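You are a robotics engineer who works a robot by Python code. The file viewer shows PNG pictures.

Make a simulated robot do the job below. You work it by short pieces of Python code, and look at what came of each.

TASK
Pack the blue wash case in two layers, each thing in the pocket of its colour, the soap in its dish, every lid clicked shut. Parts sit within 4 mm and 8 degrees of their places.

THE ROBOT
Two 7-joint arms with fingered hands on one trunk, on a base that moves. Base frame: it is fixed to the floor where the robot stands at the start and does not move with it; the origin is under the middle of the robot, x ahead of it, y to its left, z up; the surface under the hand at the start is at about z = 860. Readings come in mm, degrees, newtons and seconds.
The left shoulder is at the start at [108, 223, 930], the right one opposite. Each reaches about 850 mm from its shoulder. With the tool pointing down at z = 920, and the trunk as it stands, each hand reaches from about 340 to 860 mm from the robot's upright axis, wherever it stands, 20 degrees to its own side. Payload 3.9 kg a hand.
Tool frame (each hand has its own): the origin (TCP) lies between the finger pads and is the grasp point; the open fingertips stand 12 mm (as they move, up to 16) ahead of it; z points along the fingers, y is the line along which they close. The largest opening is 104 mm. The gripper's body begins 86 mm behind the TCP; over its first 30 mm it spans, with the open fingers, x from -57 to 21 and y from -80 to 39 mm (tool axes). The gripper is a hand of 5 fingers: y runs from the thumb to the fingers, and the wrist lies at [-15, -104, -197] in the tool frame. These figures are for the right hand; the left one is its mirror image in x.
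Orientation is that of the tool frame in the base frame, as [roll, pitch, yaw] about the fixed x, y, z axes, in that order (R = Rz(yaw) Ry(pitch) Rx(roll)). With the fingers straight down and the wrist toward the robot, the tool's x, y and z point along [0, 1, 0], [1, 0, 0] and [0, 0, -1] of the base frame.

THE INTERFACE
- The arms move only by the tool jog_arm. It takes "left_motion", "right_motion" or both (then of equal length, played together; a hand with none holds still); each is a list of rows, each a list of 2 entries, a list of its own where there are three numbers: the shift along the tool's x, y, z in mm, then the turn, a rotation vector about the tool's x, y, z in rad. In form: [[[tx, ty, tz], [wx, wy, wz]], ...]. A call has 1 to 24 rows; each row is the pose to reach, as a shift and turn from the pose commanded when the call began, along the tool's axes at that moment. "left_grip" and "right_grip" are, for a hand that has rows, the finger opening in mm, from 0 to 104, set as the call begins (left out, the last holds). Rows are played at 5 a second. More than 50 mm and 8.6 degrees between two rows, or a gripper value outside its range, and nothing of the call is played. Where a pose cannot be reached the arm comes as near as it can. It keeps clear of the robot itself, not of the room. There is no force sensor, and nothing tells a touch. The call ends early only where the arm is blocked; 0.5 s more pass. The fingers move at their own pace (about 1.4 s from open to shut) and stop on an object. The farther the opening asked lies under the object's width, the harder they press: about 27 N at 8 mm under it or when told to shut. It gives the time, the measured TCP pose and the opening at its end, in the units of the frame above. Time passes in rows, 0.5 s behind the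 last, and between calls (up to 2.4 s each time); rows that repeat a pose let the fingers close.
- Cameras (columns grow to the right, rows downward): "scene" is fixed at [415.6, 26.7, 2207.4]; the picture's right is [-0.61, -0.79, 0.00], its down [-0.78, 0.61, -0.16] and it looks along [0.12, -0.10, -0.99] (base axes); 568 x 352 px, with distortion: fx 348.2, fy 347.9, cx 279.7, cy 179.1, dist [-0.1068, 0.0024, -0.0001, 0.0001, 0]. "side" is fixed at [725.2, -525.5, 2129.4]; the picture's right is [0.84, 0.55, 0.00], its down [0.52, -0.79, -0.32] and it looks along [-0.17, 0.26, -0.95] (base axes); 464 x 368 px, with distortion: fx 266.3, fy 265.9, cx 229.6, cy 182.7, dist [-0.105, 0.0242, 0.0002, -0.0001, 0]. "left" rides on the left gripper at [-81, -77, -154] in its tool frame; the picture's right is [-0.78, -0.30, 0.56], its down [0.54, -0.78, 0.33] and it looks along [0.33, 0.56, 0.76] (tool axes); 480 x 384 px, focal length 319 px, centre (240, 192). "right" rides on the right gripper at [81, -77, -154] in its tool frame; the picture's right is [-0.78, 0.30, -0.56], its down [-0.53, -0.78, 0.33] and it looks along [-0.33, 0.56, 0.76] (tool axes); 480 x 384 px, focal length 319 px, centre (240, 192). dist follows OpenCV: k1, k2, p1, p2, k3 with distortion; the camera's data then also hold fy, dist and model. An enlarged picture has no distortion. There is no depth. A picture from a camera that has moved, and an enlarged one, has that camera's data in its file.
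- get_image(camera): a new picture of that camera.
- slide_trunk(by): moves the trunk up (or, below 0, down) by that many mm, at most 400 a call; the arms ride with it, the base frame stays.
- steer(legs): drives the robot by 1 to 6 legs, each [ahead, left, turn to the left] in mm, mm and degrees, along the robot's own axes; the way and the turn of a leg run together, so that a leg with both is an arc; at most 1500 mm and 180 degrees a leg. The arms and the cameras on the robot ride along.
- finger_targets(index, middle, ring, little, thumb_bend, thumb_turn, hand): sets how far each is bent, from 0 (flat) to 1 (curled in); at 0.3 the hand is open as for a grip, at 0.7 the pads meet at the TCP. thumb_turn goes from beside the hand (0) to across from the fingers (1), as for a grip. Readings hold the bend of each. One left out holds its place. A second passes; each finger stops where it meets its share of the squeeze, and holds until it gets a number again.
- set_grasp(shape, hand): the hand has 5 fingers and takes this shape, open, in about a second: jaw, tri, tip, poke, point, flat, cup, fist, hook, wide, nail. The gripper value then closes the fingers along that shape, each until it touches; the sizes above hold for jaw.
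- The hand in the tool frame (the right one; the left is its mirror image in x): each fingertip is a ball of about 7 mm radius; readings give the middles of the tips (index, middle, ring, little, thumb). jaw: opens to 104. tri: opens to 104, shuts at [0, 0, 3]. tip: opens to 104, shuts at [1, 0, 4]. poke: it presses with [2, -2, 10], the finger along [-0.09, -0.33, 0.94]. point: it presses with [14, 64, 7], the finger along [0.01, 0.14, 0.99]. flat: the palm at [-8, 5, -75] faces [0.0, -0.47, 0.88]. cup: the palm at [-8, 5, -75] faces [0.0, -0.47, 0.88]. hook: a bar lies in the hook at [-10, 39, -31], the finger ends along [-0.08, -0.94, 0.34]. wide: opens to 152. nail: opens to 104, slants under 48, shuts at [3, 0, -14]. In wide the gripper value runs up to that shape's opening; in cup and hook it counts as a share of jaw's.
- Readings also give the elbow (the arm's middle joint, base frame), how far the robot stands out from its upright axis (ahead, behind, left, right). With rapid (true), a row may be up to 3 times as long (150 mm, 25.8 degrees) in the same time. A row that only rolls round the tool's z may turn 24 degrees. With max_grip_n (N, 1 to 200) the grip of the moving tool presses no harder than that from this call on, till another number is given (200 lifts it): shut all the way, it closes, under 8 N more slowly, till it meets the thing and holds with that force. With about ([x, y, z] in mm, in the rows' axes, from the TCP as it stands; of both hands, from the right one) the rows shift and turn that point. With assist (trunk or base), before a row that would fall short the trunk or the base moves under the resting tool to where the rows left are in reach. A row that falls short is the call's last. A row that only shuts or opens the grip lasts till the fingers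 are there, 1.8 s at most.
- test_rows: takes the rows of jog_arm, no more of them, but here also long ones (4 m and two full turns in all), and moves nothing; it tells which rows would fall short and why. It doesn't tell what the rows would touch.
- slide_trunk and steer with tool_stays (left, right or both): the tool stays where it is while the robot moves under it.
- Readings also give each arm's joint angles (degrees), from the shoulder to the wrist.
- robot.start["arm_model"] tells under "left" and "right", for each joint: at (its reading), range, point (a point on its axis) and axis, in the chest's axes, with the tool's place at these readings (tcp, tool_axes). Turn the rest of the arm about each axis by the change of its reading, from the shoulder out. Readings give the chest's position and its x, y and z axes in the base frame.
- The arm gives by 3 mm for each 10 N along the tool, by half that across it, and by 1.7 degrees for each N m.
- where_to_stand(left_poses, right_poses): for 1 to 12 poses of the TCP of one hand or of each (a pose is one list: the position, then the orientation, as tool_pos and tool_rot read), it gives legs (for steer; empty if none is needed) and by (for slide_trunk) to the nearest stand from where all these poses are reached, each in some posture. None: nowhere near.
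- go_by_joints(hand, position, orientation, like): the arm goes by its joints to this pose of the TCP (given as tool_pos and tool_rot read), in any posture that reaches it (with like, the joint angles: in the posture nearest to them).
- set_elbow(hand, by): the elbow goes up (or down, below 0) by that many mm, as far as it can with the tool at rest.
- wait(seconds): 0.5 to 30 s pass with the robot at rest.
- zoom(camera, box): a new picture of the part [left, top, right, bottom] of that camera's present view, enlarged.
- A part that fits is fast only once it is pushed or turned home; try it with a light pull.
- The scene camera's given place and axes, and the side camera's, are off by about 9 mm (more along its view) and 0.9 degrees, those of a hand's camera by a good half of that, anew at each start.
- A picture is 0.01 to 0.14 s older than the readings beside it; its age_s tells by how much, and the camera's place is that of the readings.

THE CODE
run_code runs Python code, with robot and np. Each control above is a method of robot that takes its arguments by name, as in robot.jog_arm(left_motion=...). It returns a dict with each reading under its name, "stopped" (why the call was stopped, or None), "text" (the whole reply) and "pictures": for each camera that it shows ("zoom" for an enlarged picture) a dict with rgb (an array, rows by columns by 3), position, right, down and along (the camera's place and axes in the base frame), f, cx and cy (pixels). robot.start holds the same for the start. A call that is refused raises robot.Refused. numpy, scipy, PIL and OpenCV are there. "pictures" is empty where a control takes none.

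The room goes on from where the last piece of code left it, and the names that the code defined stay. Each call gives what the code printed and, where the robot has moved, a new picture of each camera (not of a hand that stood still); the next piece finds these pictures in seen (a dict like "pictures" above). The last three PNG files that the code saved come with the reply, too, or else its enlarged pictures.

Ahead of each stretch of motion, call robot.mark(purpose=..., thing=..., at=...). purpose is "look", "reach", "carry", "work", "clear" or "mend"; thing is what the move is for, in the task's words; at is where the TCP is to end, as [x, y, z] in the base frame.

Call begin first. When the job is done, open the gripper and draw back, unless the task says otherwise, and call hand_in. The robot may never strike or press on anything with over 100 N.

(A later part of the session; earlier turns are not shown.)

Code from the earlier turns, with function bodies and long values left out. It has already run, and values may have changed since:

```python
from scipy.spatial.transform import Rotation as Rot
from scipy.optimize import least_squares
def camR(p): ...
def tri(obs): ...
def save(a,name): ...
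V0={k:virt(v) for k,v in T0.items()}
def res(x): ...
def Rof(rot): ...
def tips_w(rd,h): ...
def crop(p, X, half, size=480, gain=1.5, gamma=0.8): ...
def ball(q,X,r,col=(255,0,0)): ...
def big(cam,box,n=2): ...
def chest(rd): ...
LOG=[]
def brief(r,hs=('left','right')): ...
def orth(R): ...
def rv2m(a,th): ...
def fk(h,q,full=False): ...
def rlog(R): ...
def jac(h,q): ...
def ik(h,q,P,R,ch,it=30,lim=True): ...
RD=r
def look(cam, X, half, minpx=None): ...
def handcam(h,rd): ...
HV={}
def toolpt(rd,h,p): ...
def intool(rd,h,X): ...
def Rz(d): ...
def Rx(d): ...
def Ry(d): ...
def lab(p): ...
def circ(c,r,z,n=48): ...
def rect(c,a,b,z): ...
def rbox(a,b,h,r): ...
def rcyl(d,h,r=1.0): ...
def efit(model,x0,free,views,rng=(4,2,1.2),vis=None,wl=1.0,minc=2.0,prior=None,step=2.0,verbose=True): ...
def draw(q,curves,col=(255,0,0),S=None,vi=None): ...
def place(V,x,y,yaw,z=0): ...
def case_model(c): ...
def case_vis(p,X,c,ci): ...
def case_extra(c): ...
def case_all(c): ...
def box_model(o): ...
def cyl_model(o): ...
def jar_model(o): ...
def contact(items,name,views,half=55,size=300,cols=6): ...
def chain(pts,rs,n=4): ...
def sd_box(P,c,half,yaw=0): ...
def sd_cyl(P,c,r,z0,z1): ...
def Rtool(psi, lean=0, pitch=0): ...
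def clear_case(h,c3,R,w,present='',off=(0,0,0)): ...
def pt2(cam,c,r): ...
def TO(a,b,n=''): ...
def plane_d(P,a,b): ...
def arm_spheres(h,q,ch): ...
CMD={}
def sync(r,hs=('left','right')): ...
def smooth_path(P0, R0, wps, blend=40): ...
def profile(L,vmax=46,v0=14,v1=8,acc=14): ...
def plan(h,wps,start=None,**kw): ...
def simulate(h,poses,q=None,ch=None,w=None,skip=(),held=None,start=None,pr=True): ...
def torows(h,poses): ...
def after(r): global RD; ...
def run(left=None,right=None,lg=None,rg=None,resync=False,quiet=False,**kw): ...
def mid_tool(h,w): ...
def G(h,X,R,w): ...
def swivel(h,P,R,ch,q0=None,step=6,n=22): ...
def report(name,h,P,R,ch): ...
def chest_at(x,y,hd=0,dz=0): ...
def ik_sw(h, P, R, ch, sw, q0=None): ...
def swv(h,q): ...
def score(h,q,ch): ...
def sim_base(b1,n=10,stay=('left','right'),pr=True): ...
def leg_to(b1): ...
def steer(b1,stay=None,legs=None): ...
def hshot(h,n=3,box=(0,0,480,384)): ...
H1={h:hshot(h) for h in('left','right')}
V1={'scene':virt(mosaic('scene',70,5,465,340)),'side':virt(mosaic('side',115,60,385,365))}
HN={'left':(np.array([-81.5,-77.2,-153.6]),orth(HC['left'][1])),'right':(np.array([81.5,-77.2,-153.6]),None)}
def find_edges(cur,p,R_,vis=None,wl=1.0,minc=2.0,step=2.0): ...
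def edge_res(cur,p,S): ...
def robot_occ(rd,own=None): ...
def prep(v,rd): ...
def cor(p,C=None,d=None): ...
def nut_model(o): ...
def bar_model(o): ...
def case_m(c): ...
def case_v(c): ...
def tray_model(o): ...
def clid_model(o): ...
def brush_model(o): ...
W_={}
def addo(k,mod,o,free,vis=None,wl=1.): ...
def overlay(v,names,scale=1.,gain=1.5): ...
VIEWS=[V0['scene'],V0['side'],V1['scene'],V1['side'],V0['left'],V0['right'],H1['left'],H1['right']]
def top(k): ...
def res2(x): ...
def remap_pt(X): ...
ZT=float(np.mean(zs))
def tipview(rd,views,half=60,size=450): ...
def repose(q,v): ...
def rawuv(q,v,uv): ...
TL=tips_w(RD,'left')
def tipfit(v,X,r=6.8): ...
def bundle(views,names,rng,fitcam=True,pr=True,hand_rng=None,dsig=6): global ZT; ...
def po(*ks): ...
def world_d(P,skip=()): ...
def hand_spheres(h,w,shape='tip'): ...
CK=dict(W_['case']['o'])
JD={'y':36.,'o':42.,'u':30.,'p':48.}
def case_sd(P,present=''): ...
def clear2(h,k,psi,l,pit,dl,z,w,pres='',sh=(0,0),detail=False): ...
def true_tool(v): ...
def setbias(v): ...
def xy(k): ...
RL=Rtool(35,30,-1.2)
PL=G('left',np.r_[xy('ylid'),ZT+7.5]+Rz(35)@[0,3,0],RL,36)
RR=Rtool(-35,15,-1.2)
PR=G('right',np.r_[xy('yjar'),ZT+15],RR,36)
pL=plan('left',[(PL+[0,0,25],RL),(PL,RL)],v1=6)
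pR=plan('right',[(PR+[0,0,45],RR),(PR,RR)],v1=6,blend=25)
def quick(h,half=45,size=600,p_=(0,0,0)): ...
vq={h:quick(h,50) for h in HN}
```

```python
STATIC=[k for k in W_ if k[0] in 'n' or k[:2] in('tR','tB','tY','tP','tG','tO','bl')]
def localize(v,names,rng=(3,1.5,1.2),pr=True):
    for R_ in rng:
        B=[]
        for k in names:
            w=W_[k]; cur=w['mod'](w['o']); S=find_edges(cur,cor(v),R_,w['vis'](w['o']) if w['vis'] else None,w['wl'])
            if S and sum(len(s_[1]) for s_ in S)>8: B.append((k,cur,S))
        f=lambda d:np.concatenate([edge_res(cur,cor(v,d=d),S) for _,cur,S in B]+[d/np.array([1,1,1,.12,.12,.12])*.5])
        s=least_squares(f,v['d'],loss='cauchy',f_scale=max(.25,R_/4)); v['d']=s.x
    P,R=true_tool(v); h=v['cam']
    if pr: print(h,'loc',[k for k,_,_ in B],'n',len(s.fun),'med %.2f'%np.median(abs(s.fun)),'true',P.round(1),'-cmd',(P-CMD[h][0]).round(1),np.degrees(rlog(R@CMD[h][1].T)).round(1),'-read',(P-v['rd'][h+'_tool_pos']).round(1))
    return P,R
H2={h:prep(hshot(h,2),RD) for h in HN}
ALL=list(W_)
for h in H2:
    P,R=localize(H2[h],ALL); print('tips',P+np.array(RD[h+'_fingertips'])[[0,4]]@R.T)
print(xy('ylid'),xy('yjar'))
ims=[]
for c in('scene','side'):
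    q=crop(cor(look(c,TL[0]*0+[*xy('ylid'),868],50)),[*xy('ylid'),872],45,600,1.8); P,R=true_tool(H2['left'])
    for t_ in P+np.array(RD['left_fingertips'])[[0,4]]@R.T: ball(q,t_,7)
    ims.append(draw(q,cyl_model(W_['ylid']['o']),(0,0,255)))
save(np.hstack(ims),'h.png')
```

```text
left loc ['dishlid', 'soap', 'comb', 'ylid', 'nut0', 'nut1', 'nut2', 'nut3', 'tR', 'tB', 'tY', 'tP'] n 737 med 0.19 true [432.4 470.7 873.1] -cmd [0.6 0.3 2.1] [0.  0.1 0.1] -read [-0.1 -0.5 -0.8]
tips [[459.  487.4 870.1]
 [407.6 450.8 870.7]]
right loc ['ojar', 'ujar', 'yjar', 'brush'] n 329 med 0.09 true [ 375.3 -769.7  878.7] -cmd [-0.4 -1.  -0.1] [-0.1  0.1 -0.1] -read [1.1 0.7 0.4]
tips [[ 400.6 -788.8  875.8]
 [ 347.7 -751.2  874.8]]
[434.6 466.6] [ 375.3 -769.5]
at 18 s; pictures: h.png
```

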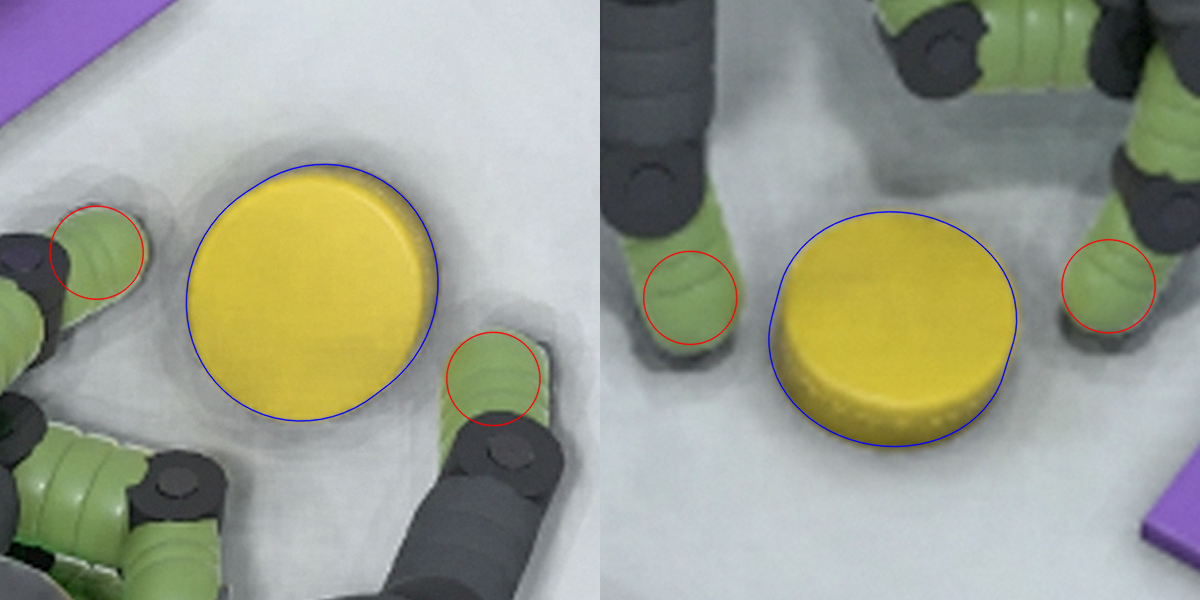

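```python
def grip(lg=None,rg=None,n=1,**kw):
    return run(left=[CMD['left']]*n if lg is not None else None,right=[CMD['right']]*n if rg is not None else None,lg=lg,rg=rg,**kw)
r=grip(28,30)
for h in HN: print(r[h+'_fingertips'][0],r[h+'_fingertips'][4])
vq={h:quick(h,45) for h in HN}
robot.mark(purpose='carry',thing='yellow lid and yellow jar',at=[530,50,900])
up=lambda h,d,lat=(0,0):(CMD[h][0]+[lat[0],lat[1],d],CMD[h][1])
r=run(left=plan('left',[up('left',45)],v0=8,v1=14),right=plan('right',[up('right',45,(0,6))],v0=8,v1=14))
for h in HN: print(r[h+'_fingertips'][0],r[h+'_fingertips'][4])
vq2={h:quick(h,45) for h in HN}
save(np.vstack([np.hstack([overlay(v['left'],['ylid'] if v is vq else [],1.3),overlay(v['right'],['yjar'] if v is vq else [],1.3)]) for v in(vq,vq2)]),'h.png')
```

```text
t 19.7 left [432.7, 469.6, 874.6] err [ 0.9 -0.8  3.6] [ 0.1 -0.4  0. ] w 29.3 q [  92.  111. -131.   99.   59.   -4.   67.] elb [  48.  483. 1224.] chest z 1239.7
t 19.7 right [374.1, -770.4, 878.4] err [-1.6 -1.7 -0.4] [-0.1 -0.1 -0.1] w 30.7 q [  89.   81. -120.   81. -133.   37. -125.] elb [  58. -611. 1229.] chest z 1239.7
[-0.8, 19.1, 4.4] [-0.3, -23.6, 3.6]
[-0.1, 22.3, 3.9] [0.2, -22.6, 3.4]
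t 21.2 left [432.8, 469.8, 916.2] err [ 1.  -0.6  0.2] [ 0.1  0.  -0.1] w 28.0 q [  73.  112. -112.  104.   68.   -5.   63.] elb [  42.  478. 1269.] chest z 1241.4
t 21.2 right [375.3, -763.5, 924.6] err [-0.4 -0.8  0.8] [-0.2 -0.1 -0.1] w 31.3 q [  94.   86. -116.   86. -130.   44. -133.] elb [  36. -611. 1234.] chest z 1241.4
[-0.5, 21.0, 3.9] [0.6, -22.2, 2.5]
[-0.1, 22.8, 3.1] [0.4, -24.3, 3.7]
at 21 s; pictures: scene, right, left, side, h.png
```

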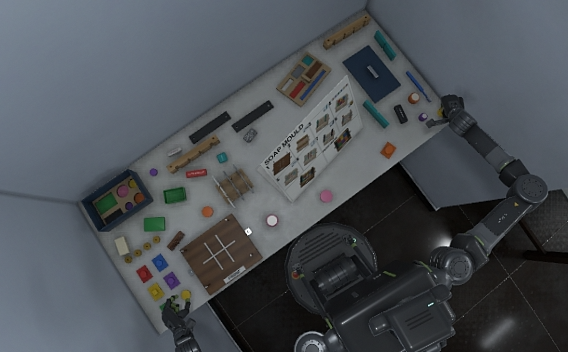

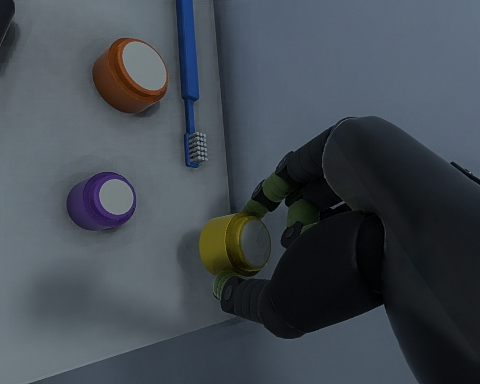

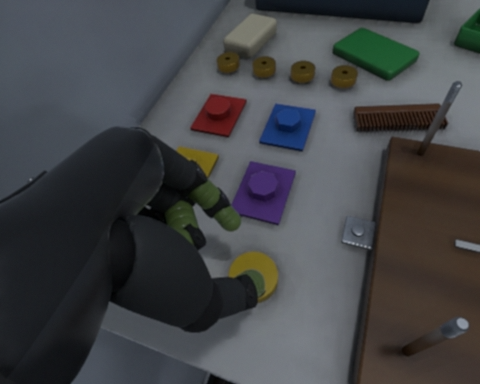

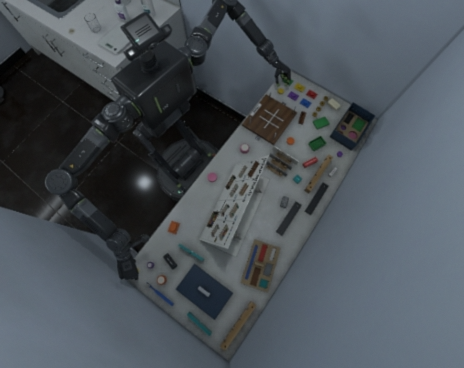

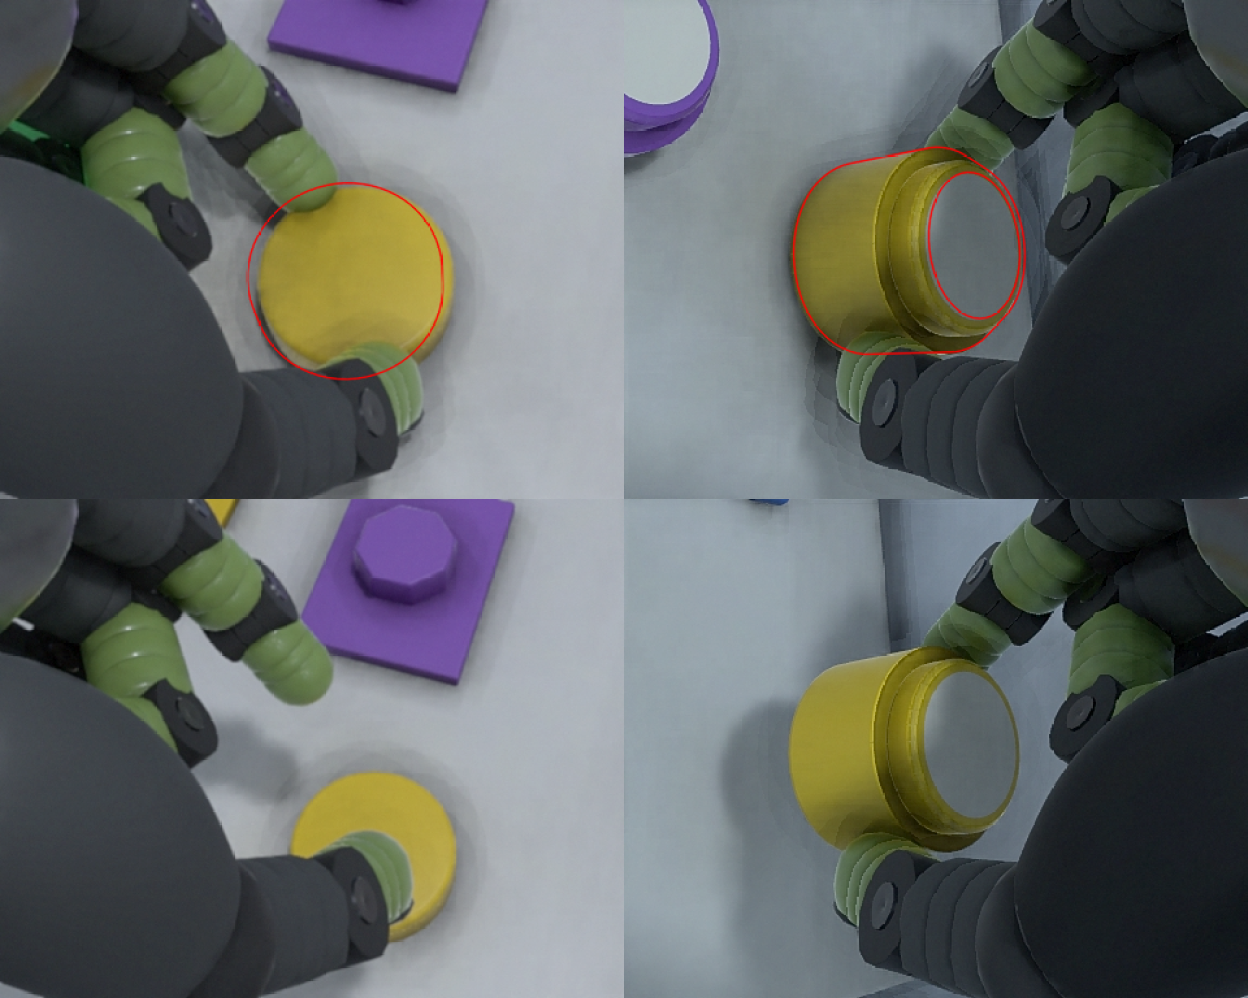

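```python
def hand_overlay(v,rd,h,X,half,size=600,PR_=None,sel=slice(0,56)):
    q=crop(cor(v),X,half,size,2.0,.7); S=hand_spheres(h,rd[h+'_gripper_width'])[sel]
    P,R=PR_ or (np.array(rd[h+'_tool_pos']),Rof(rd[h+'_tool_rot']))
    for s_ in S[[0,4,8,13,17,21,34,37,40,44,47,50,54,57]] if False else S[[0,4,8,13,17,21]].tolist()+hand_spheres(h,rd[h+'_gripper_width'])[[33,36,43,46,53,56]].tolist(): ball(q,P+R@s_[:3],s_[3])
    return q['rgb']
print(hand_spheres('right',30)[30:60].round(0).tolist())
ims=[hand_overlay(HV['right','side'],LOG[2],'right',toolpt(LOG[2],'right',[-20,20,-40]),60)]
for h,c in(('left','side'),('left','scene'),('right','side'),('right','scene')):
    X=toolpt(RD,h,[(20 if h=='left' else -20),0,-25]); ims.append(hand_overlay(look(c,X,65),RD,h,X,60))
vl=prep(hshot('left',2),RD); localize(vl,[k for k in ALL if k!='ylid'])
q=crop(cor(vl),[*xy('ylid'),866],35,600); ims.append(q['rgb'])
save(np.vstack([np.hstack(ims[:3]),np.hstack(ims[3:])]),'h.png')
```

```text
[[-10.0, -4.0, -47.0, 7.0], [-10.0, -2.0, -42.0, 7.0], [-10.0, -0.0, -37.0, 8.0], [-10.0, 2.0, -32.0, 8.0], [-10.0, 11.0, -32.0, 8.0], [-10.0, 20.0, -32.0, 9.0], [-10.0, 29.0, -32.0, 9.0], [-9.0, 28.0, -46.0, 10.0], [-9.0, 27.0, -60.0, 10.0], [-9.0, 26.0, -74.0, 11.0], [-25.0, -7.0, -55.0, 7.0], [-26.0, -5.0, -50.0, 7.0], [-26.0, -2.0, -45.0, 8.0], [-26.0, 0.0, -40.0, 8.0], [-26.0, 8.0, -39.0, 8.0], [-27.0, 17.0, -38.0, 9.0], [-27.0, 25.0, -37.0, 9.0], [-27.0, 25.0, -50.0, 10.0], [-28.0, 24.0, -64.0, 10.0], [-28.0, 24.0, -77.0, 11.0], [-37.0, -8.0, -62.0, 7.0], [-38.0, -6.0, -57.0, 7.0], [-39.0, -4.0, -53.0, 8.0], [-40.0, -2.0, -48.0, 8.0], [-42.0, 5.0, -48.0, 8.0], [-43.0, 12.0, -48.0, 9.0], [-45.0, 19.0, -48.0, 9.0], [-46.0, 19.0, -59.0, 10.0], [-46.0, 18.0, -71.0, 10.0], [-47.0, 18.0, -82.0, 11.0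]]
left loc ['dish', 'dishlid', 'soap', 'comb', 'case', 'nut0', 'nut1', 'nut2', 'nut3', 'tR', 'tB', 'tY', 'tP'] n 924 med 0.18 true [431.8 470.5 916.9] -cmd [0.  0.1 0.9] [ 0.1  0.  -0. ] -read [-1.   0.7  0.7]
at 21 s; pictures: h.png
```

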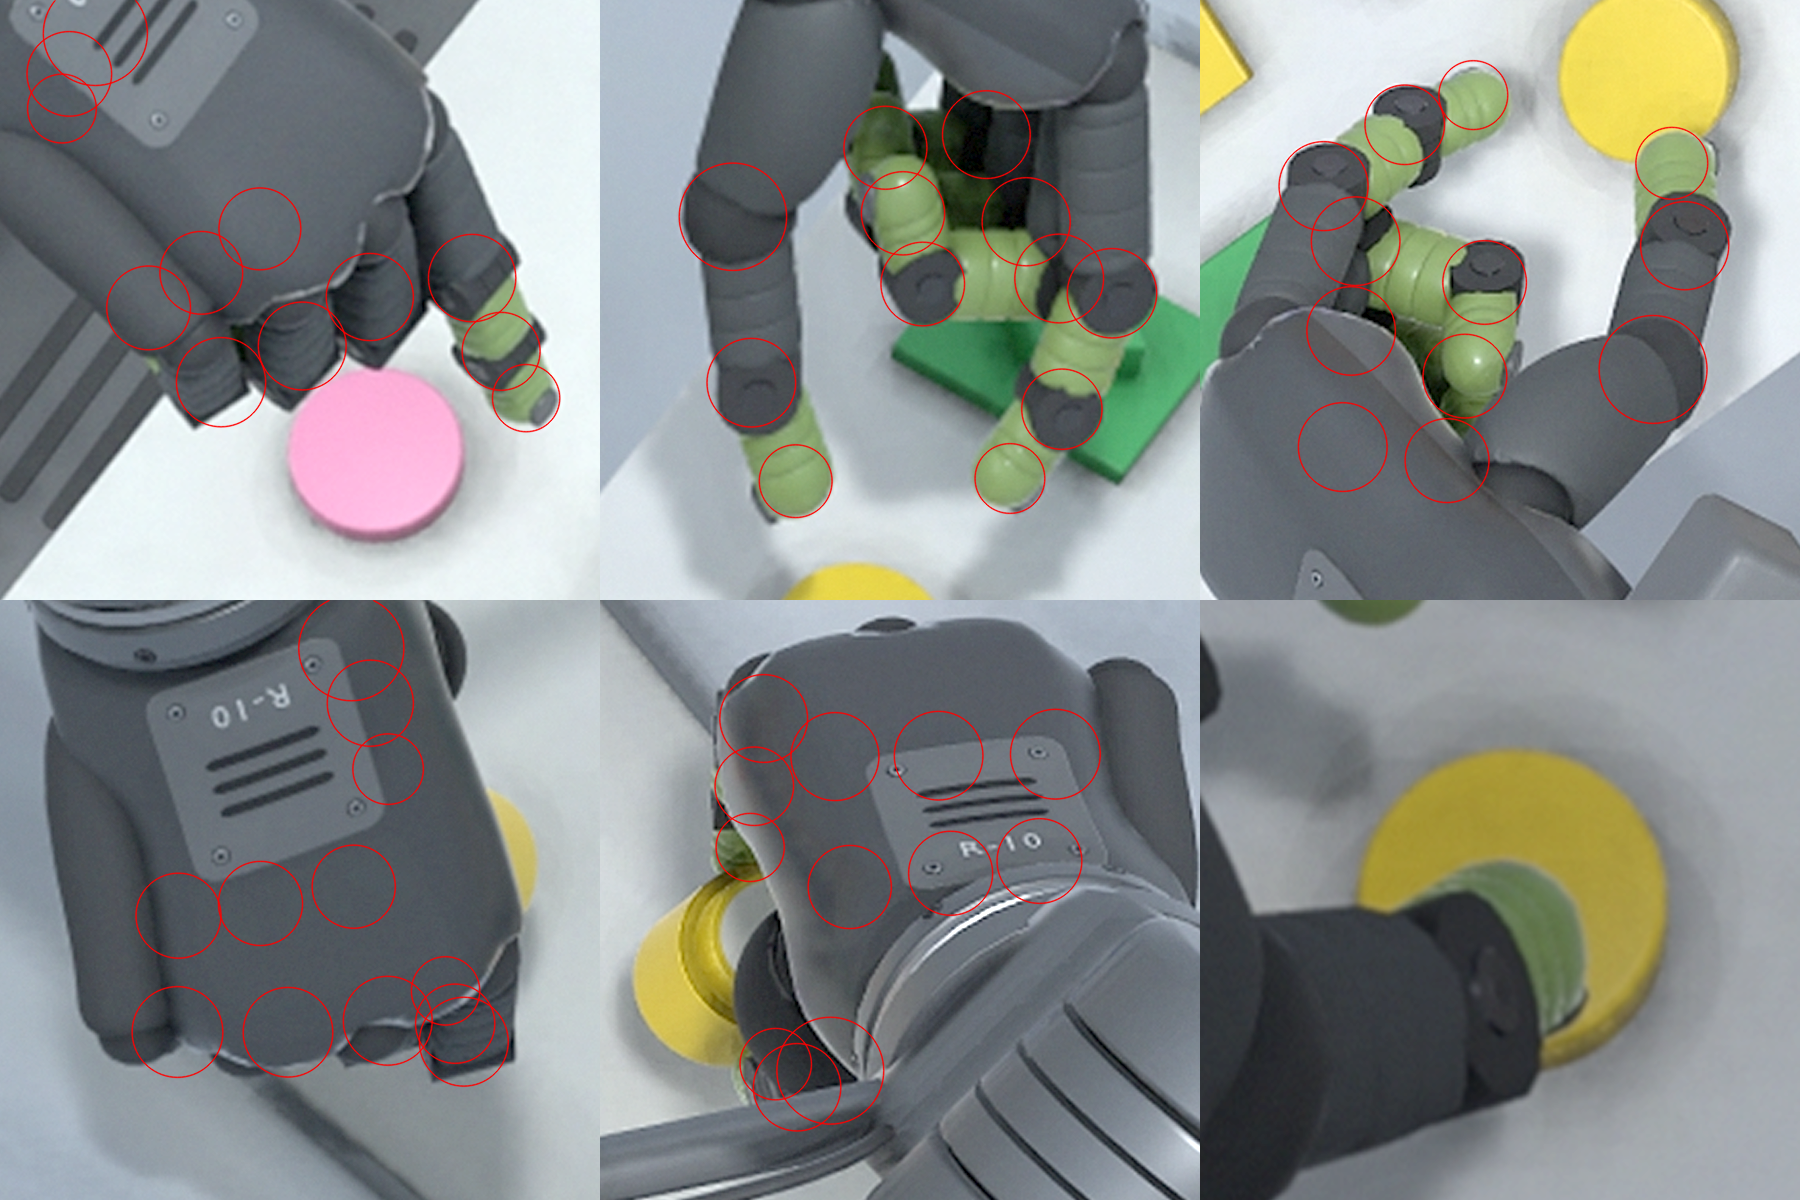

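```python
qc=[crop(cor(V1[c]),[*xy('ylid'),872],45,600) for c in('scene','side')]
for n,a,b in(('index',(105,250),(508,293)),('thumb',(490,380),(90,304))): X,e=tri([(qc[0],a),(qc[1],b)]); print(n,X,X[2]-ZT,e)
def cyl2(o): return [('hull',place(rcyl(o['d'],o['h'],o['r']),o['x'],o['y'],0,o['z']))]
ims=[]
for k,vs in(('ylid',[H2['left'],V1['scene'],V1['side']]),('olid',[V0['left'],V1['scene'],V1['side']]),('plid',[V0['right'],V1['scene'],V1['side']])):
    o=efit(cyl2,{**W_[k]['o'],'r':1.5},['x','y','d','h','r'],[cor(v) for v in vs],rng=(1.5,1.2),wl=.3)
    for v in vs: ims.append(draw(crop(cor(v),[o['x'],o['y'],ZT+5],28,450,1.7),[('loop',circ((o['x'],o['y']),o['d']/2,ZT+z_)) for z_ in(0,10)]))
save(np.vstack([np.hstack(ims[i:i+3]) for i in(0,3)]),'h.png')
for r_ in LOG[-3:]: print(r_['left_fingertips'][0],r_['left_fingertips'][4],r_['left_bend'],r_['left_gripper_width'])
```

```text
index [459.  486.8 869. ] 8.328684026142469 [0.5224065890825593, 0.5224065890826213]
thumb [407.6 452.2 867.7] 7.017808427322848 [0.12729677543581044, 0.12729677543589876]
{'x': 434.6, 'y': 466.7, 'd': 36.4, 'h': 9.0, 'r': 0.4} n 175 med 0.1 inl 0.91
{'x': 638.2, 'y': 210.5, 'd': 42.1, 'h': 8.1, 'r': 0.3} n 203 med 0.13 inl 0.99
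{'x': 402.8, 'y': -190.6, 'd': 47.7, 'h': 10.9, 'r': 2.2} n 235 med 0.1 inl 1.0
[0.4, 31.3, 4.0] [-0.8, -31.8, 2.6] [0.51, 0.93, 0.95, 0.96, 0.51, 1.0] 48.0
[-0.8, 19.1, 4.4] [-0.3, -23.6, 3.6] [0.61, 0.96, 0.98, 0.99, 0.57, 1.0] 29.3
[-0.5, 21.0, 3.9] [0.6, -22.2, 2.5] [0.59, 0.94, 0.95, 0.96, 0.6, 1.0] 28.0
at 21 s; pictures: h.png
```

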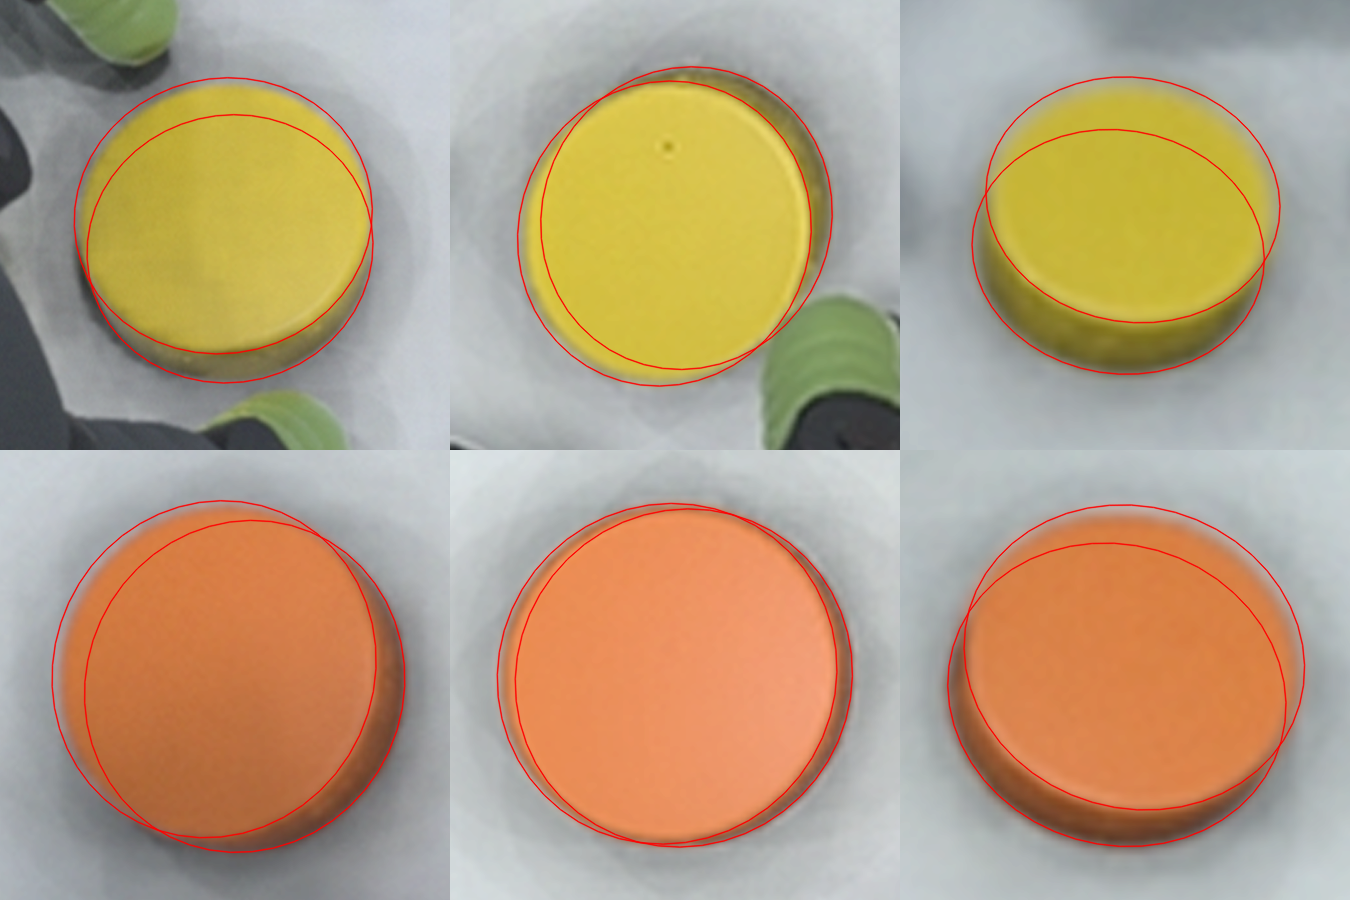

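```python
def refit(k,views,free=('x','y'),rng=(4,2,1.2),pr=True,upd=True,init=None):
    w=W_[k]; o=dict(w['o']); o.update(init or {}); vs=[cor(v) for v in views]
    for R_ in rng:
        cur=w['mod'](o); B=[(p,find_edges(cur,p,R_,w['vis'](o) if w['vis'] else None,w['wl'])) for p in vs]; B=[b for b in B if b[1]]
        x0=np.array([o[f] for f in free],float)
        def f(x):
            cur=w['mod']({**o,**dict(zip(free,x))}); return np.concatenate([edge_res(cur,p,S) for p,S in B]+[(x-x0)*.02])
        s=least_squares(f,x0,loss='cauchy',f_scale=max(.25,R_/4)); o.update(zip(free,map(float,s.x)))
    if pr: print(k,{f_:round(o[f_],1) for f_ in free},'moved',[round(o[f_]-w['o'][f_],1) for f_ in free],'n',[sum(len(s_[1]) for s_ in S) for _,S in B],'med %.2f inl %.2f'%(np.median(abs(s.fun)),(abs(s.fun)<.5).mean()))
    if upd: w['o']=o
    return o
def fx(X,half=60,cams=('scene','side')): return [prep(look(c,X,half),RD) for c in cams]
vq['left']['d']=np.zeros(6)
refit('ylid',[vq['left']],upd=False)
f2=fx([*xy('ylid'),866]); refit('ylid',f2+[vl])
print(Rz(-35)[:2,:2]@(xy('ylid')-[434.6,466.6]))
```

```text
ylid {'x': 434.2, 'y': 464.4} moved [-0.3, -2.2] n [42] med 0.07 inl 0.89
ylid {'x': 434.7, 'y': 465.1} moved [0.1, -1.6] n [49, 57, 40] med 0.23 inl 0.85
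[-0.8 -1.3]
at 21 s; pictures: 263_zoom.png, 264_zoom.png
```

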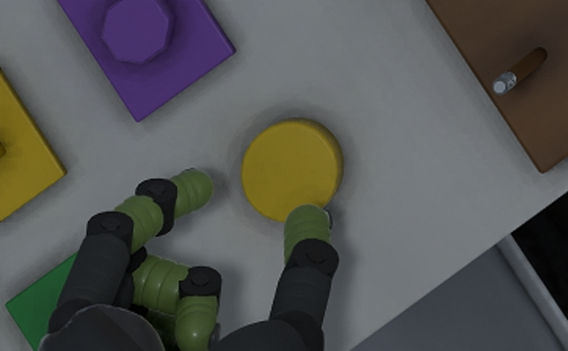

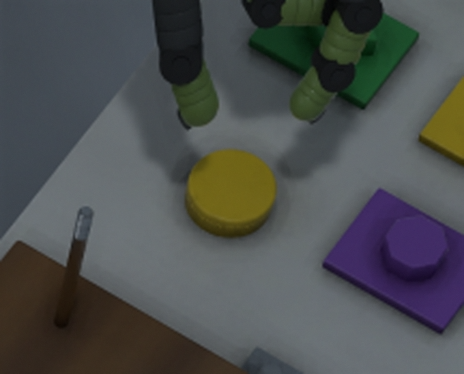

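```python
setbias(vl)
RL=Rtool(35,0,-1.2); PL=G('left',np.r_[xy('ylid'),ZT+8.0],RL,36)
pL=plan('left',[(PL+[0,0,22],RL),(PL,RL)],v1=6,blend=15); sL=simulate('left',pL,w=46)
robot.mark(purpose='mend',thing='yellow lid',at=PL.tolist())
r=run(left=pL,lg=46)
def tipsnow(h,r=None):
    r=r or RD; T=tips_w(r,h)[[0,4]]; print(h,'tips',r[h+'_fingertips'][0],r[h+'_fingertips'][4],'sep %.1f'%np.linalg.norm(T[0]-T[1]),'mid',T.mean(0).round(1),'h',(T[:,2]-ZT).round(1))
tipsnow('left')
vl=prep(hshot('left',2),RD); P,R=localize(vl,ALL); print('lid in tool',(np.r_[xy('ylid'),ZT]-P)@R)
r=grip(lg=18,max_grip_n=20); tipsnow('left')
f2=fx([*xy('ylid'),868],45); v=quick('left',45)
save(np.hstack([crop(cor(a),[*xy('ylid'),870],42,600,1.8)['rgb'] for a in f2+[v]]),'h.png')
```

```text
left rows 8 ikerr 0.2 jm 23 q [  90.  103. -124.  111.   30.  -45.   85.] elb [  91.  485. 1230.] | hand-table 1@7, hand-tilesR 11@7, hand-tileG 37@7, hand-mould 44@7, hand-pin4 58@7
t 23.3 left [434.1, 464.3, 872.0] err [-0.5 -0.7  0.1] [-0.4 -0.1 -0.2] w 46.0 q [  90.  103. -123.  111.   31.  -44.   85.] elb [  90.  485. 1229.] chest z 1239.9
left tips [0.0, 29.1, 3.4] [0.3, -31.1, 2.8] sep 60.2 mid [433.3 463.9 868.9] h [8.5 8. ]
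left loc ['comb', 'ylid', 'nut3', 'tR', 'tB', 'tY', 'tP'] n 379 med 0.12 true [435.6 465.1 872.4] -cmd [1.  0.1 0.4] [-0.4 -0.1 -0.1] -read [1.5 0.8 0.4]
lid in tool [ 0.5 -1.  11.7]
t 24.6 left [434.9, 464.5, 871.6] err [ 0.3 -0.5 -0.3] [-0.3  0.  -0.2] w 30.5 q [  90.  103. -123.  111.   31.  -44.   84.] elb [  90.  485. 1229.] chest z 1239.9
left tips [0.1, 21.2, 2.9] [0.0, -23.4, 2.6] sep 44.6 mid [434.  463.9 868.8] h [8.4 7.9]
at 25 s; pictures: scene, left, side, h.png
```

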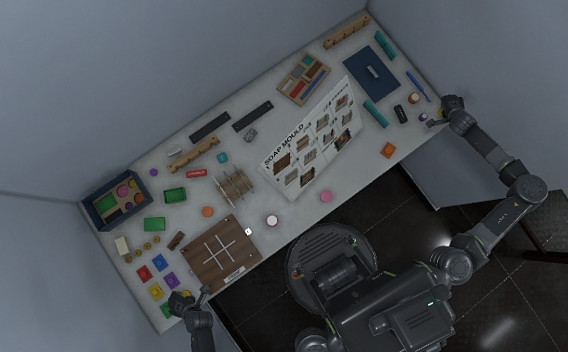

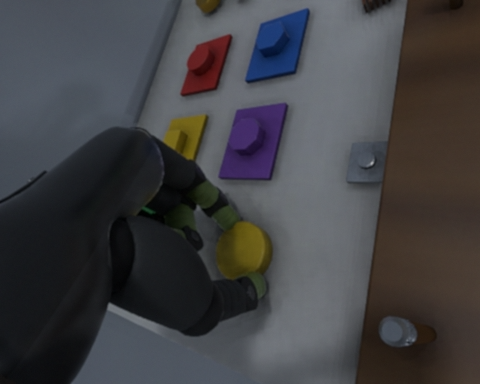

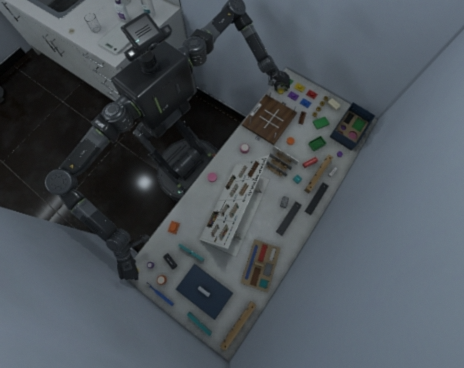

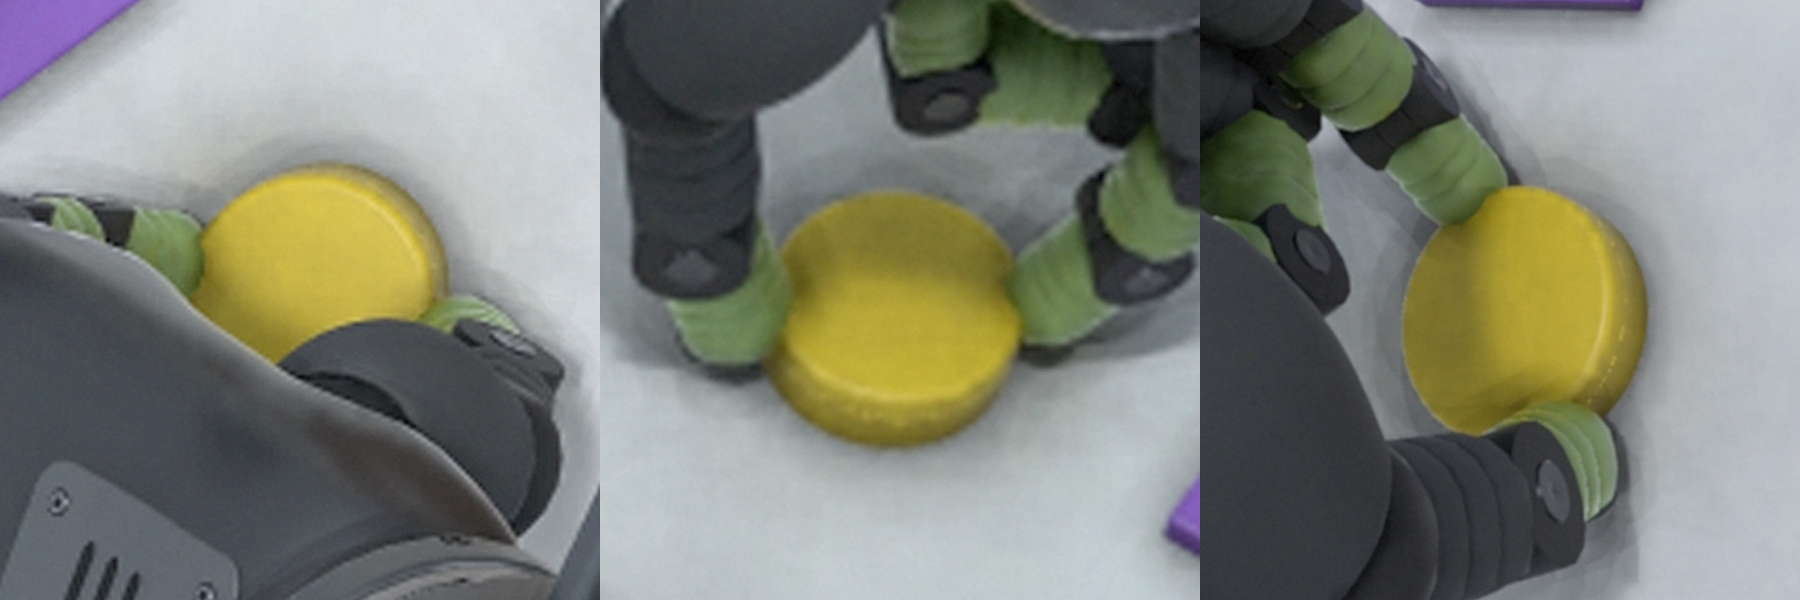

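```python
SP=np.array([525.,55.])
def heldS(h,X,r): P,R=CMD[h]; return np.array([np.r_[(np.array(X)-P)@R,r]])
# jar in the right hand: offset of the jar's base centre in the tool frame
Rg=CMD['right'][1]; JT=(np.r_[xy('yjar'),ZT]-true_tool(H2['right'])[0])@true_tool(H2['right'])[1]; print(JT)
def yawR(R,d): return Rz(d)@R
for psi in (40,55):
    R2=yawR(Rg,psi+35); P2=np.r_[SP,ZT]-R2@JT
    pR=plan('right',[([380,-700,990],yawR(Rg,10),60),([400,-250,990],yawR(Rg,55),150),(P2+[-20,-40,90],R2,60),(P2+[0,0,40],R2,20),(P2+[0,0,8],R2)]); sR=simulate('right',pR,w=32)
RL2=Rtool(-10,0,-1.2)
pL=plan('left',[up('left',130),([520,300,1010],RL2)],v0=6); sL=simulate('left',pL,w=31)
print(min(np.min(np.linalg.norm(a[:,None,:3]-sL['S'][-1][None,:,:3],axis=2)-a[:,None,3]-sL['S'][-1][None,:,3]) for a in sR['S']))
```

```text
[ 4.9 -0.5 17.4]
right rows 23 ikerr 0.1 jm 4 q [  80.   -8. -109.   80. -140.   57. -123.] elb [ 361. -267. 1178.] | hand-table 16@22, hand-rack 18@21, hand-board 20@16, hand-wallR 25@0, hand-mould 53@22
right rows 23 ikerr 0.2 jm 4 q [  82.   -4. -110.   81. -135.   45. -138.] elb [ 363. -288. 1186.] | hand-table 16@22, hand-board 22@16, hand-rack 23@22, hand-wallR 25@0, hand-mould 49@22
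left rows 12 ikerr 0.2 jm 23 q [ 92.  93. -99. 118.  68. -50.  31.] elb [ 153.  482. 1237.] | hand-table 4@0, hand-tilesR 17@0, hand-tileG 39@0, hand-mould 49@0, hand-pin4 58@6
167.35245138793414
at 25 s; pictures: none, as the robot has not moved
```

```python
def test(**k):
    a={h+'_motion':torows(h,p[::max(1,int(np.ceil(len(p)/23)))][:23]+[p[-1]]) for h,p in k.items()}; t_=robot.test_rows(**a); print('test:',[l for l in t_['text'].split('\n') if 'fingertips' not in l])
R2=yawR(Rg,45+35); P2=np.r_[SP,ZT+0.3]-R2@JT
pR=plan('right',[([380,-700,990],yawR(Rg,10),60),([395,-130,985],yawR(Rg,65),120),(P2+[-10,-15,85],R2,50),(P2+[0,0,35],R2,20),(P2,R2)],v1=4); sR=simulate('right',pR,w=32)
pL=plan('left',[up('left',135),([520,290,1010],RL2)],v0=5,acc=8,vmax=25); sL=simulate('left',pL,w=31)
robot.mark(purpose='carry',thing='yellow jar and its lid',at=P2.tolist())
r=run(left=pL,right=pR)
tipsnow('left'); tipsnow('right')
```

```text
right rows 24 ikerr 0.1 jm 2 q [  80.   -6. -109.   80. -140.   53. -128.] elb [ 361. -274. 1174.] | hand-table 8@23, hand-rack 16@23, hand-wallR 25@0, hand-board 38@18, hand-mould 48@23
left rows 18 ikerr 0.1 jm 22 q [ 92.  92. -99. 119.  67. -50.  33.] elb [ 159.  481. 1237.] | hand-table 3@0, hand-tilesR 17@0, hand-tileG 39@0, hand-mould 48@0, hand-pin4 58@10
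t 30.5 left [519.3, 289.7, 1010.0] err [-0.7 -0.3  0. ] [-0.3  0.2 -0. ] w 30.0 q [ 92.  92. -99. 119.  66. -50.  34.] elb [ 158.  481. 1237.] chest z 1241.2
t 30.5 right [528.8, 55.7, 877.9] err [ 3.5  0.8 -1.1] [ 0.  -0.2  0.1] w 31.3 q [  69.   -4.  -96.   80. -147.   59. -139.] elb [ 343. -284. 1118.] chest z 1241.2
left tips [-2.8, 21.1, 4.2] [-2.4, -23.3, 2.7] sep 44.4 mid [ 517.8  287.3 1006.5] h [145.6 146.2]
right tips [-0.1, 22.8, 3.1] [-0.4, -23.2, 3.0] sep 46.0 mid [529.4  54.9 875. ] h [14.8 13.9]
at 31 s; pictures: scene, right, left, side
```

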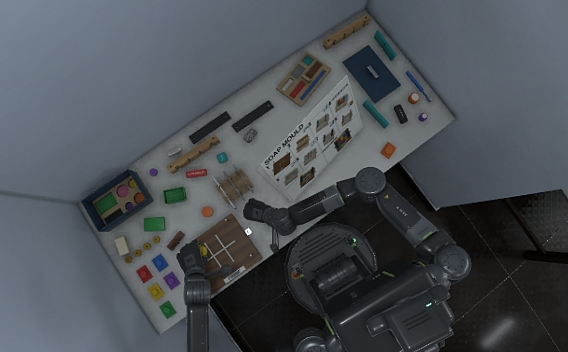

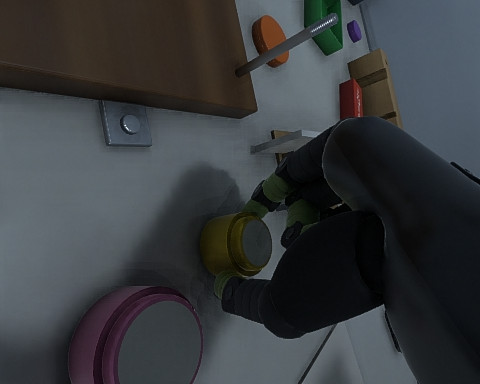

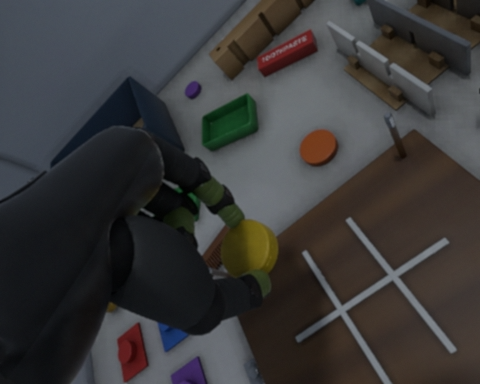

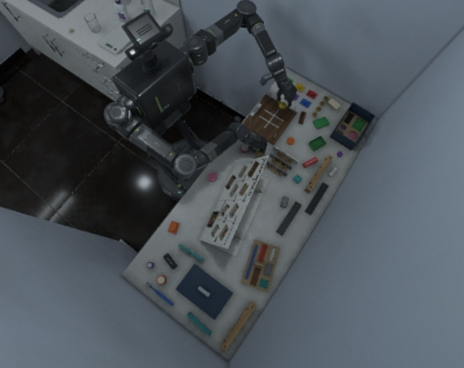

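```python
MOVED={'ylid','yjar'}
H3={h:prep(hshot(h,3),RD) for h in HN}
for h in H3: H3[h]['gone']=set(MOVED); localize(H3[h],[k for k in ALL if k not in MOVED])
def held_model(kind):
    def m(o):
        R=Rot.from_rotvec([o['rx'],o['ry'],0],degrees=True).as_matrix()@Rz(o.get('yaw',0)); T=lambda V:(V-[0,0,o['zc']])@R.T+[o['x'],o['y'],o['z']+o['zc']]
        if kind=='lid': return [('hull',T(rcyl(o['d'],o['h'],1.2)))]
        if kind=='box': return [('hull',T(rbox(o['a'],o['b'],o['h'],o['r'])))]
    return m
robot.mark(purpose='clear',thing='yellow jar',at=(CMD['right'][0]+[0,0,80]).tolist())
r=grip(rg=50,quiet=True)
RO=Rtool(-15,10,-1.2); PO=G('right',np.r_[xy('ojar'),ZT+15],RO,42)
pR=plan('right',[up('right',70,(-8,-12))+(30,),([395,-150,1000],Rtool(25,12),120),([430,-620,1000],RO,80),(PO+[0,0,55],RO)]); sR=simulate('right',pR,w=56)
RL=Rtool(-20,0,-1.2); PLc=G('left',[529,56,ZT+23+8+35],RL,36)
pL=[CMD['left']]*5+plan('left',[(PLc+[0,20,70],RL,60),(PLc,RL)],v0=6,acc=8,vmax=32,v1=5); sL=simulate('left',pL,w=31)
def inter(sL,sR):
    n=max(len(sL['S']),len(sR['S'])); g=lambda s_,i:s_['S'][min(i,len(s_['S'])-1)]
    return min(np.min(np.linalg.norm(g(sL,i)[:,None,:3]-g(sR,i)[None,:,:3],axis=2)-g(sL,i)[:,None,3]-g(sR,i)[None,:,3]) for i in range(n))
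print(inter(sL,sR))
if inter(sL,sR)>40 and min(v[0] for s_ in(sL,sR) for v in s_['best'].values())>8:
    robot.mark(purpose='carry',thing='yellow lid',at=PLc.tolist())
    r=run(left=pL,right=pR,rg=56); tipsnow('left')
```

```text
left loc ['dish', 'paste', 'balm', 'comb', 'olid', 'ulid', 'case', 'tR', 'tB', 'tP'] n 683 med 0.11 true [ 518.6  290.9 1010.1] -cmd [-1.4  0.9  0.1] [-0.3  0.1  0. ] -read [-0.7  1.2  0.1]
right loc ['dish', 'paste', 'pumice', 'olid', 'ulid', 'pjar', 'case'] n 316 med 0.16 true [528.3  56.7 877. ] -cmd [ 3.   1.8 -2. ] [-0.4 -0.3  0.1] -read [-0.5  1.  -0.9]
right rows 23 ikerr 0.2 jm 0 q [  74.   72.  -89.   68. -104.   37. -172.] elb [ 112. -599. 1209.] | hand-table 14@0, hand-rack 15@0, hand-board 32@5, hand-mould 47@0, hand-rackbase 48@0
left rows 18 ikerr 0.1 jm 19 q [  81.   55. -102.  120.   38.  -58.   71.] elb [ 342.  386. 1202.] | hand-rack 23@17, hand-pin1 42@10, hand-table 59@17, hand-rackbase 68@17, hand-pin3 80@0
138.28005590506646
t 38.7 left [529.4, 56.6, 930.2] err [0.5 0.6 0.3] [-0.4 -0.1  0.2] w 29.5 q [  84.   55. -105.  120.   39.  -56.   71.] elb [ 336.  385. 1212.] chest z 1239.7
t 38.7 right [490.7, -731.1, 933.1] err [-1.  -0.9 -0.8] [-0.1 -0.1 -0.2] w 54.6 q [  72.   72.  -85.   69. -107.   39. -170.] elb [ 108. -603. 1203.] chest z 1239.7
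left tips [-1.6, 20.3, 4.0] [-1.6, -23.4, 3.5] sep 43.7 mid [527.5  55.6 926.4] h [66.1 65.5]
at 39 s; pictures: scene, right, left, side, 292_zoom.png, 293_zoom.png, 294_zoom.png
```

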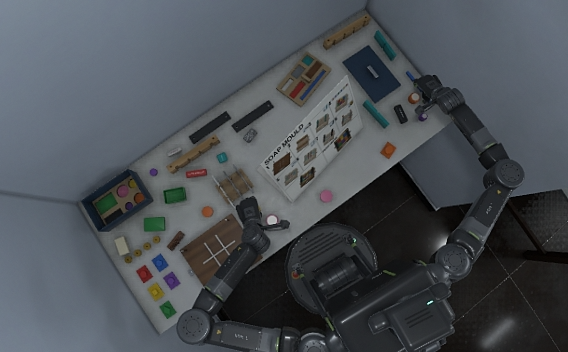

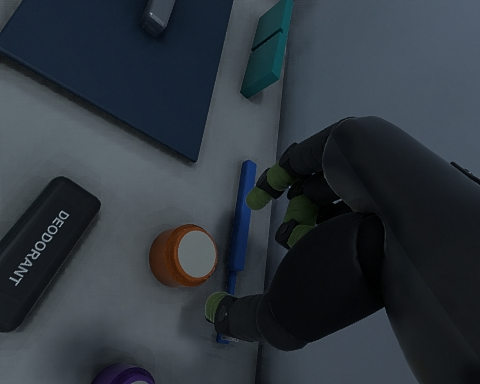

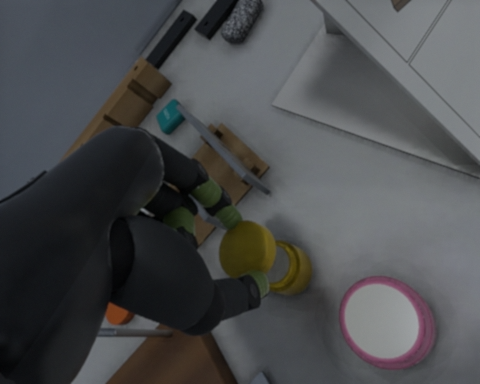

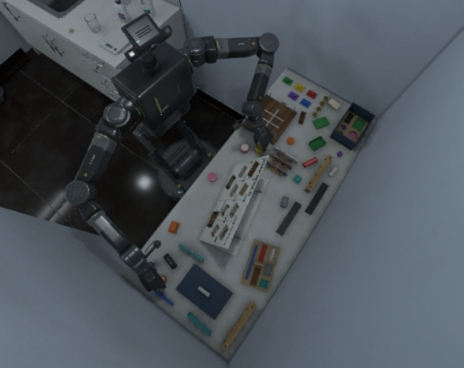

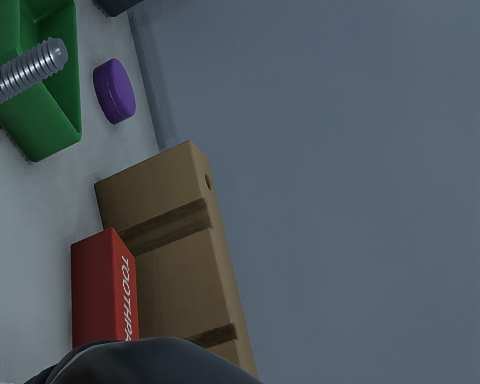

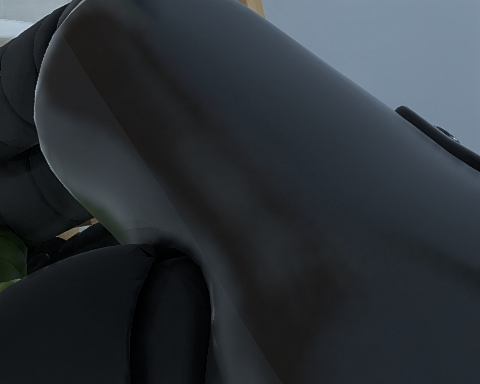

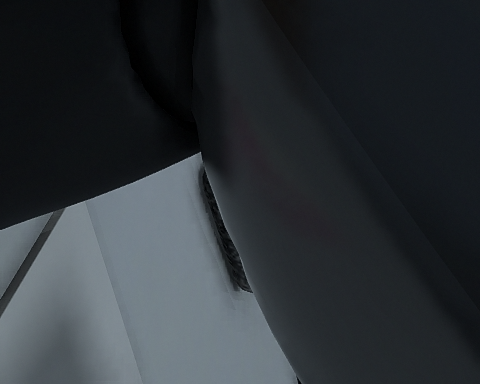

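```python
H4={h:prep(hshot(h,3),RD) for h in HN}
for h in H4: H4[h]['gone']=set(MOVED); localize(H4[h],[k for k in ALL if k not in MOVED])
for h in H2: H2[h]['gone']=set(MOVED)
vl['gone']=set(MOVED)
H3['right']['gone']|={'paste','pumice','dish','case'}; H3['left']['gone']|={'comb'}
VIEWS+=[H2['left'],H2['right'],vl,H3['left'],H3['right'],H4['left'],H4['right']]
W_['ylid']['o'].update(x=434.6,y=466.6)
st=bundle(VIEWS,ALL,(1.2,1.2))
f2=fx([529,56,905],55); v=H4['left']
P,R=true_tool(v); X=P+R@[-1,-1,11.7]
lid=dict(x=X[0],y=X[1],z=X[2],d=36.,h=9.5,rx=0,ry=0,zc=5); addo('held',held_model('lid'),lid,'x y z rx ry',wl=.5)
save(np.hstack([draw(crop(cor(a),[529,56,905],50,600,1.9),W_['held']['mod'](lid)+jar_model({**W_['yjar']['o'],'x':529,'y':56})) for a in f2+[v]]),'h.png')
```

```text
left loc ['floss', 'pumice', 'olid', 'pjar', 'black1', 'black2'] n 459 med 0.11 true [528.9  56.3 929.8] -cmd [-0.   0.3 -0.1] [-0.2 -0.   0.2] -read [-0.5 -0.3 -0.4]
right loc ['deo', 'ojar', 'ujar', 'clid', 'brush'] n 516 med 0.09 true [ 491.6 -730.2  933.3] -cmd [-0.1  0.1 -0.6] [-0.1  0.  -0.2] -read [0.9 0.9 0.2]
R 1.2 ZT 861.1 scene:5206/0.10 side:4826/0.10 scene:5102/0.10 side:5120/0.10 left:1061/0.12 right:503/0.11 left:971/0.17 right:580/0.07 left:670/0.11 right:225/0.07 left:302/0.07 left:645/0.11 right:174/0.10 left:453/0.08 right:510/0.08
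R 1.2 ZT 861.1 scene:5215/0.10 side:4818/0.10 scene:5107/0.10 side:5114/0.10 left:1059/0.11 right:506/0.11 left:1000/0.17 right:581/0.09 left:687/0.10 right:223/0.09 left:326/0.10 left:645/0.10 right:189/0.11 left:449/0.09 right:508/0.10
scene [1.01, 6.28, -5.09, -0.66, -0.07, 0.13] sd [0.62, 0.92, 0.83, 0.04, 0.02, 0.03]
side [4.85, -7.64, -11.58, -0.05, -0.08, 0.1] sd [0.78, 0.73, 0.94, 0.02, 0.03, 0.03]
left [0.76, 0.86, -2.41, -0.16, 0.07, 0.11] sd [0.36, 0.38, 0.68, 0.06, 0.06, 0.05]
right [-1.46, 1.63, 4.51, -0.79, -0.08, -0.12] sd [0.43, 0.43, 0.71, 0.08, 0.07, 0.07]
z sd [0.7] [[0.1, 0.8, 0.3, -0.0, -0.0, -0.0], [-0.0, -0.0, 0.6, -0.0, -0.0, -0.1], [0.1, -0.4, -0.5, 0.0, 0.0, -0.0], [0.3, 0.1, -0.1, -0.0, 0.0, 0.0], [0.4, 0.5, 0.4, -0.0, -0.0, -0.0], [0.5, -0.3, -0.1, 0.0, 0.0, 0.0], [-0.5, -0.8, 0.3, 0.0, 0.0, -0.0], [0.1, 0.4, -0.5, -0.0, -0.0, 0.0], [-0.5, -0.2, 0.3, 0.0, -0.0, 0.0], [0.4, -0.0, 0.1, -0.0, 0.1, 0.1], [-0.1, -0.1, -0.1, -0.0, 0.0, -0.0]]
tips [[-0.4, 0.3], [-0.2, -0.2], [-0.7, -0.0], [-0.0, -0.3], [-0.1, -0.1], [-0.2, 0.0], [-0.1, 0.4], [-0.1, 0.1]]
at 39 s; pictures: h.png
```

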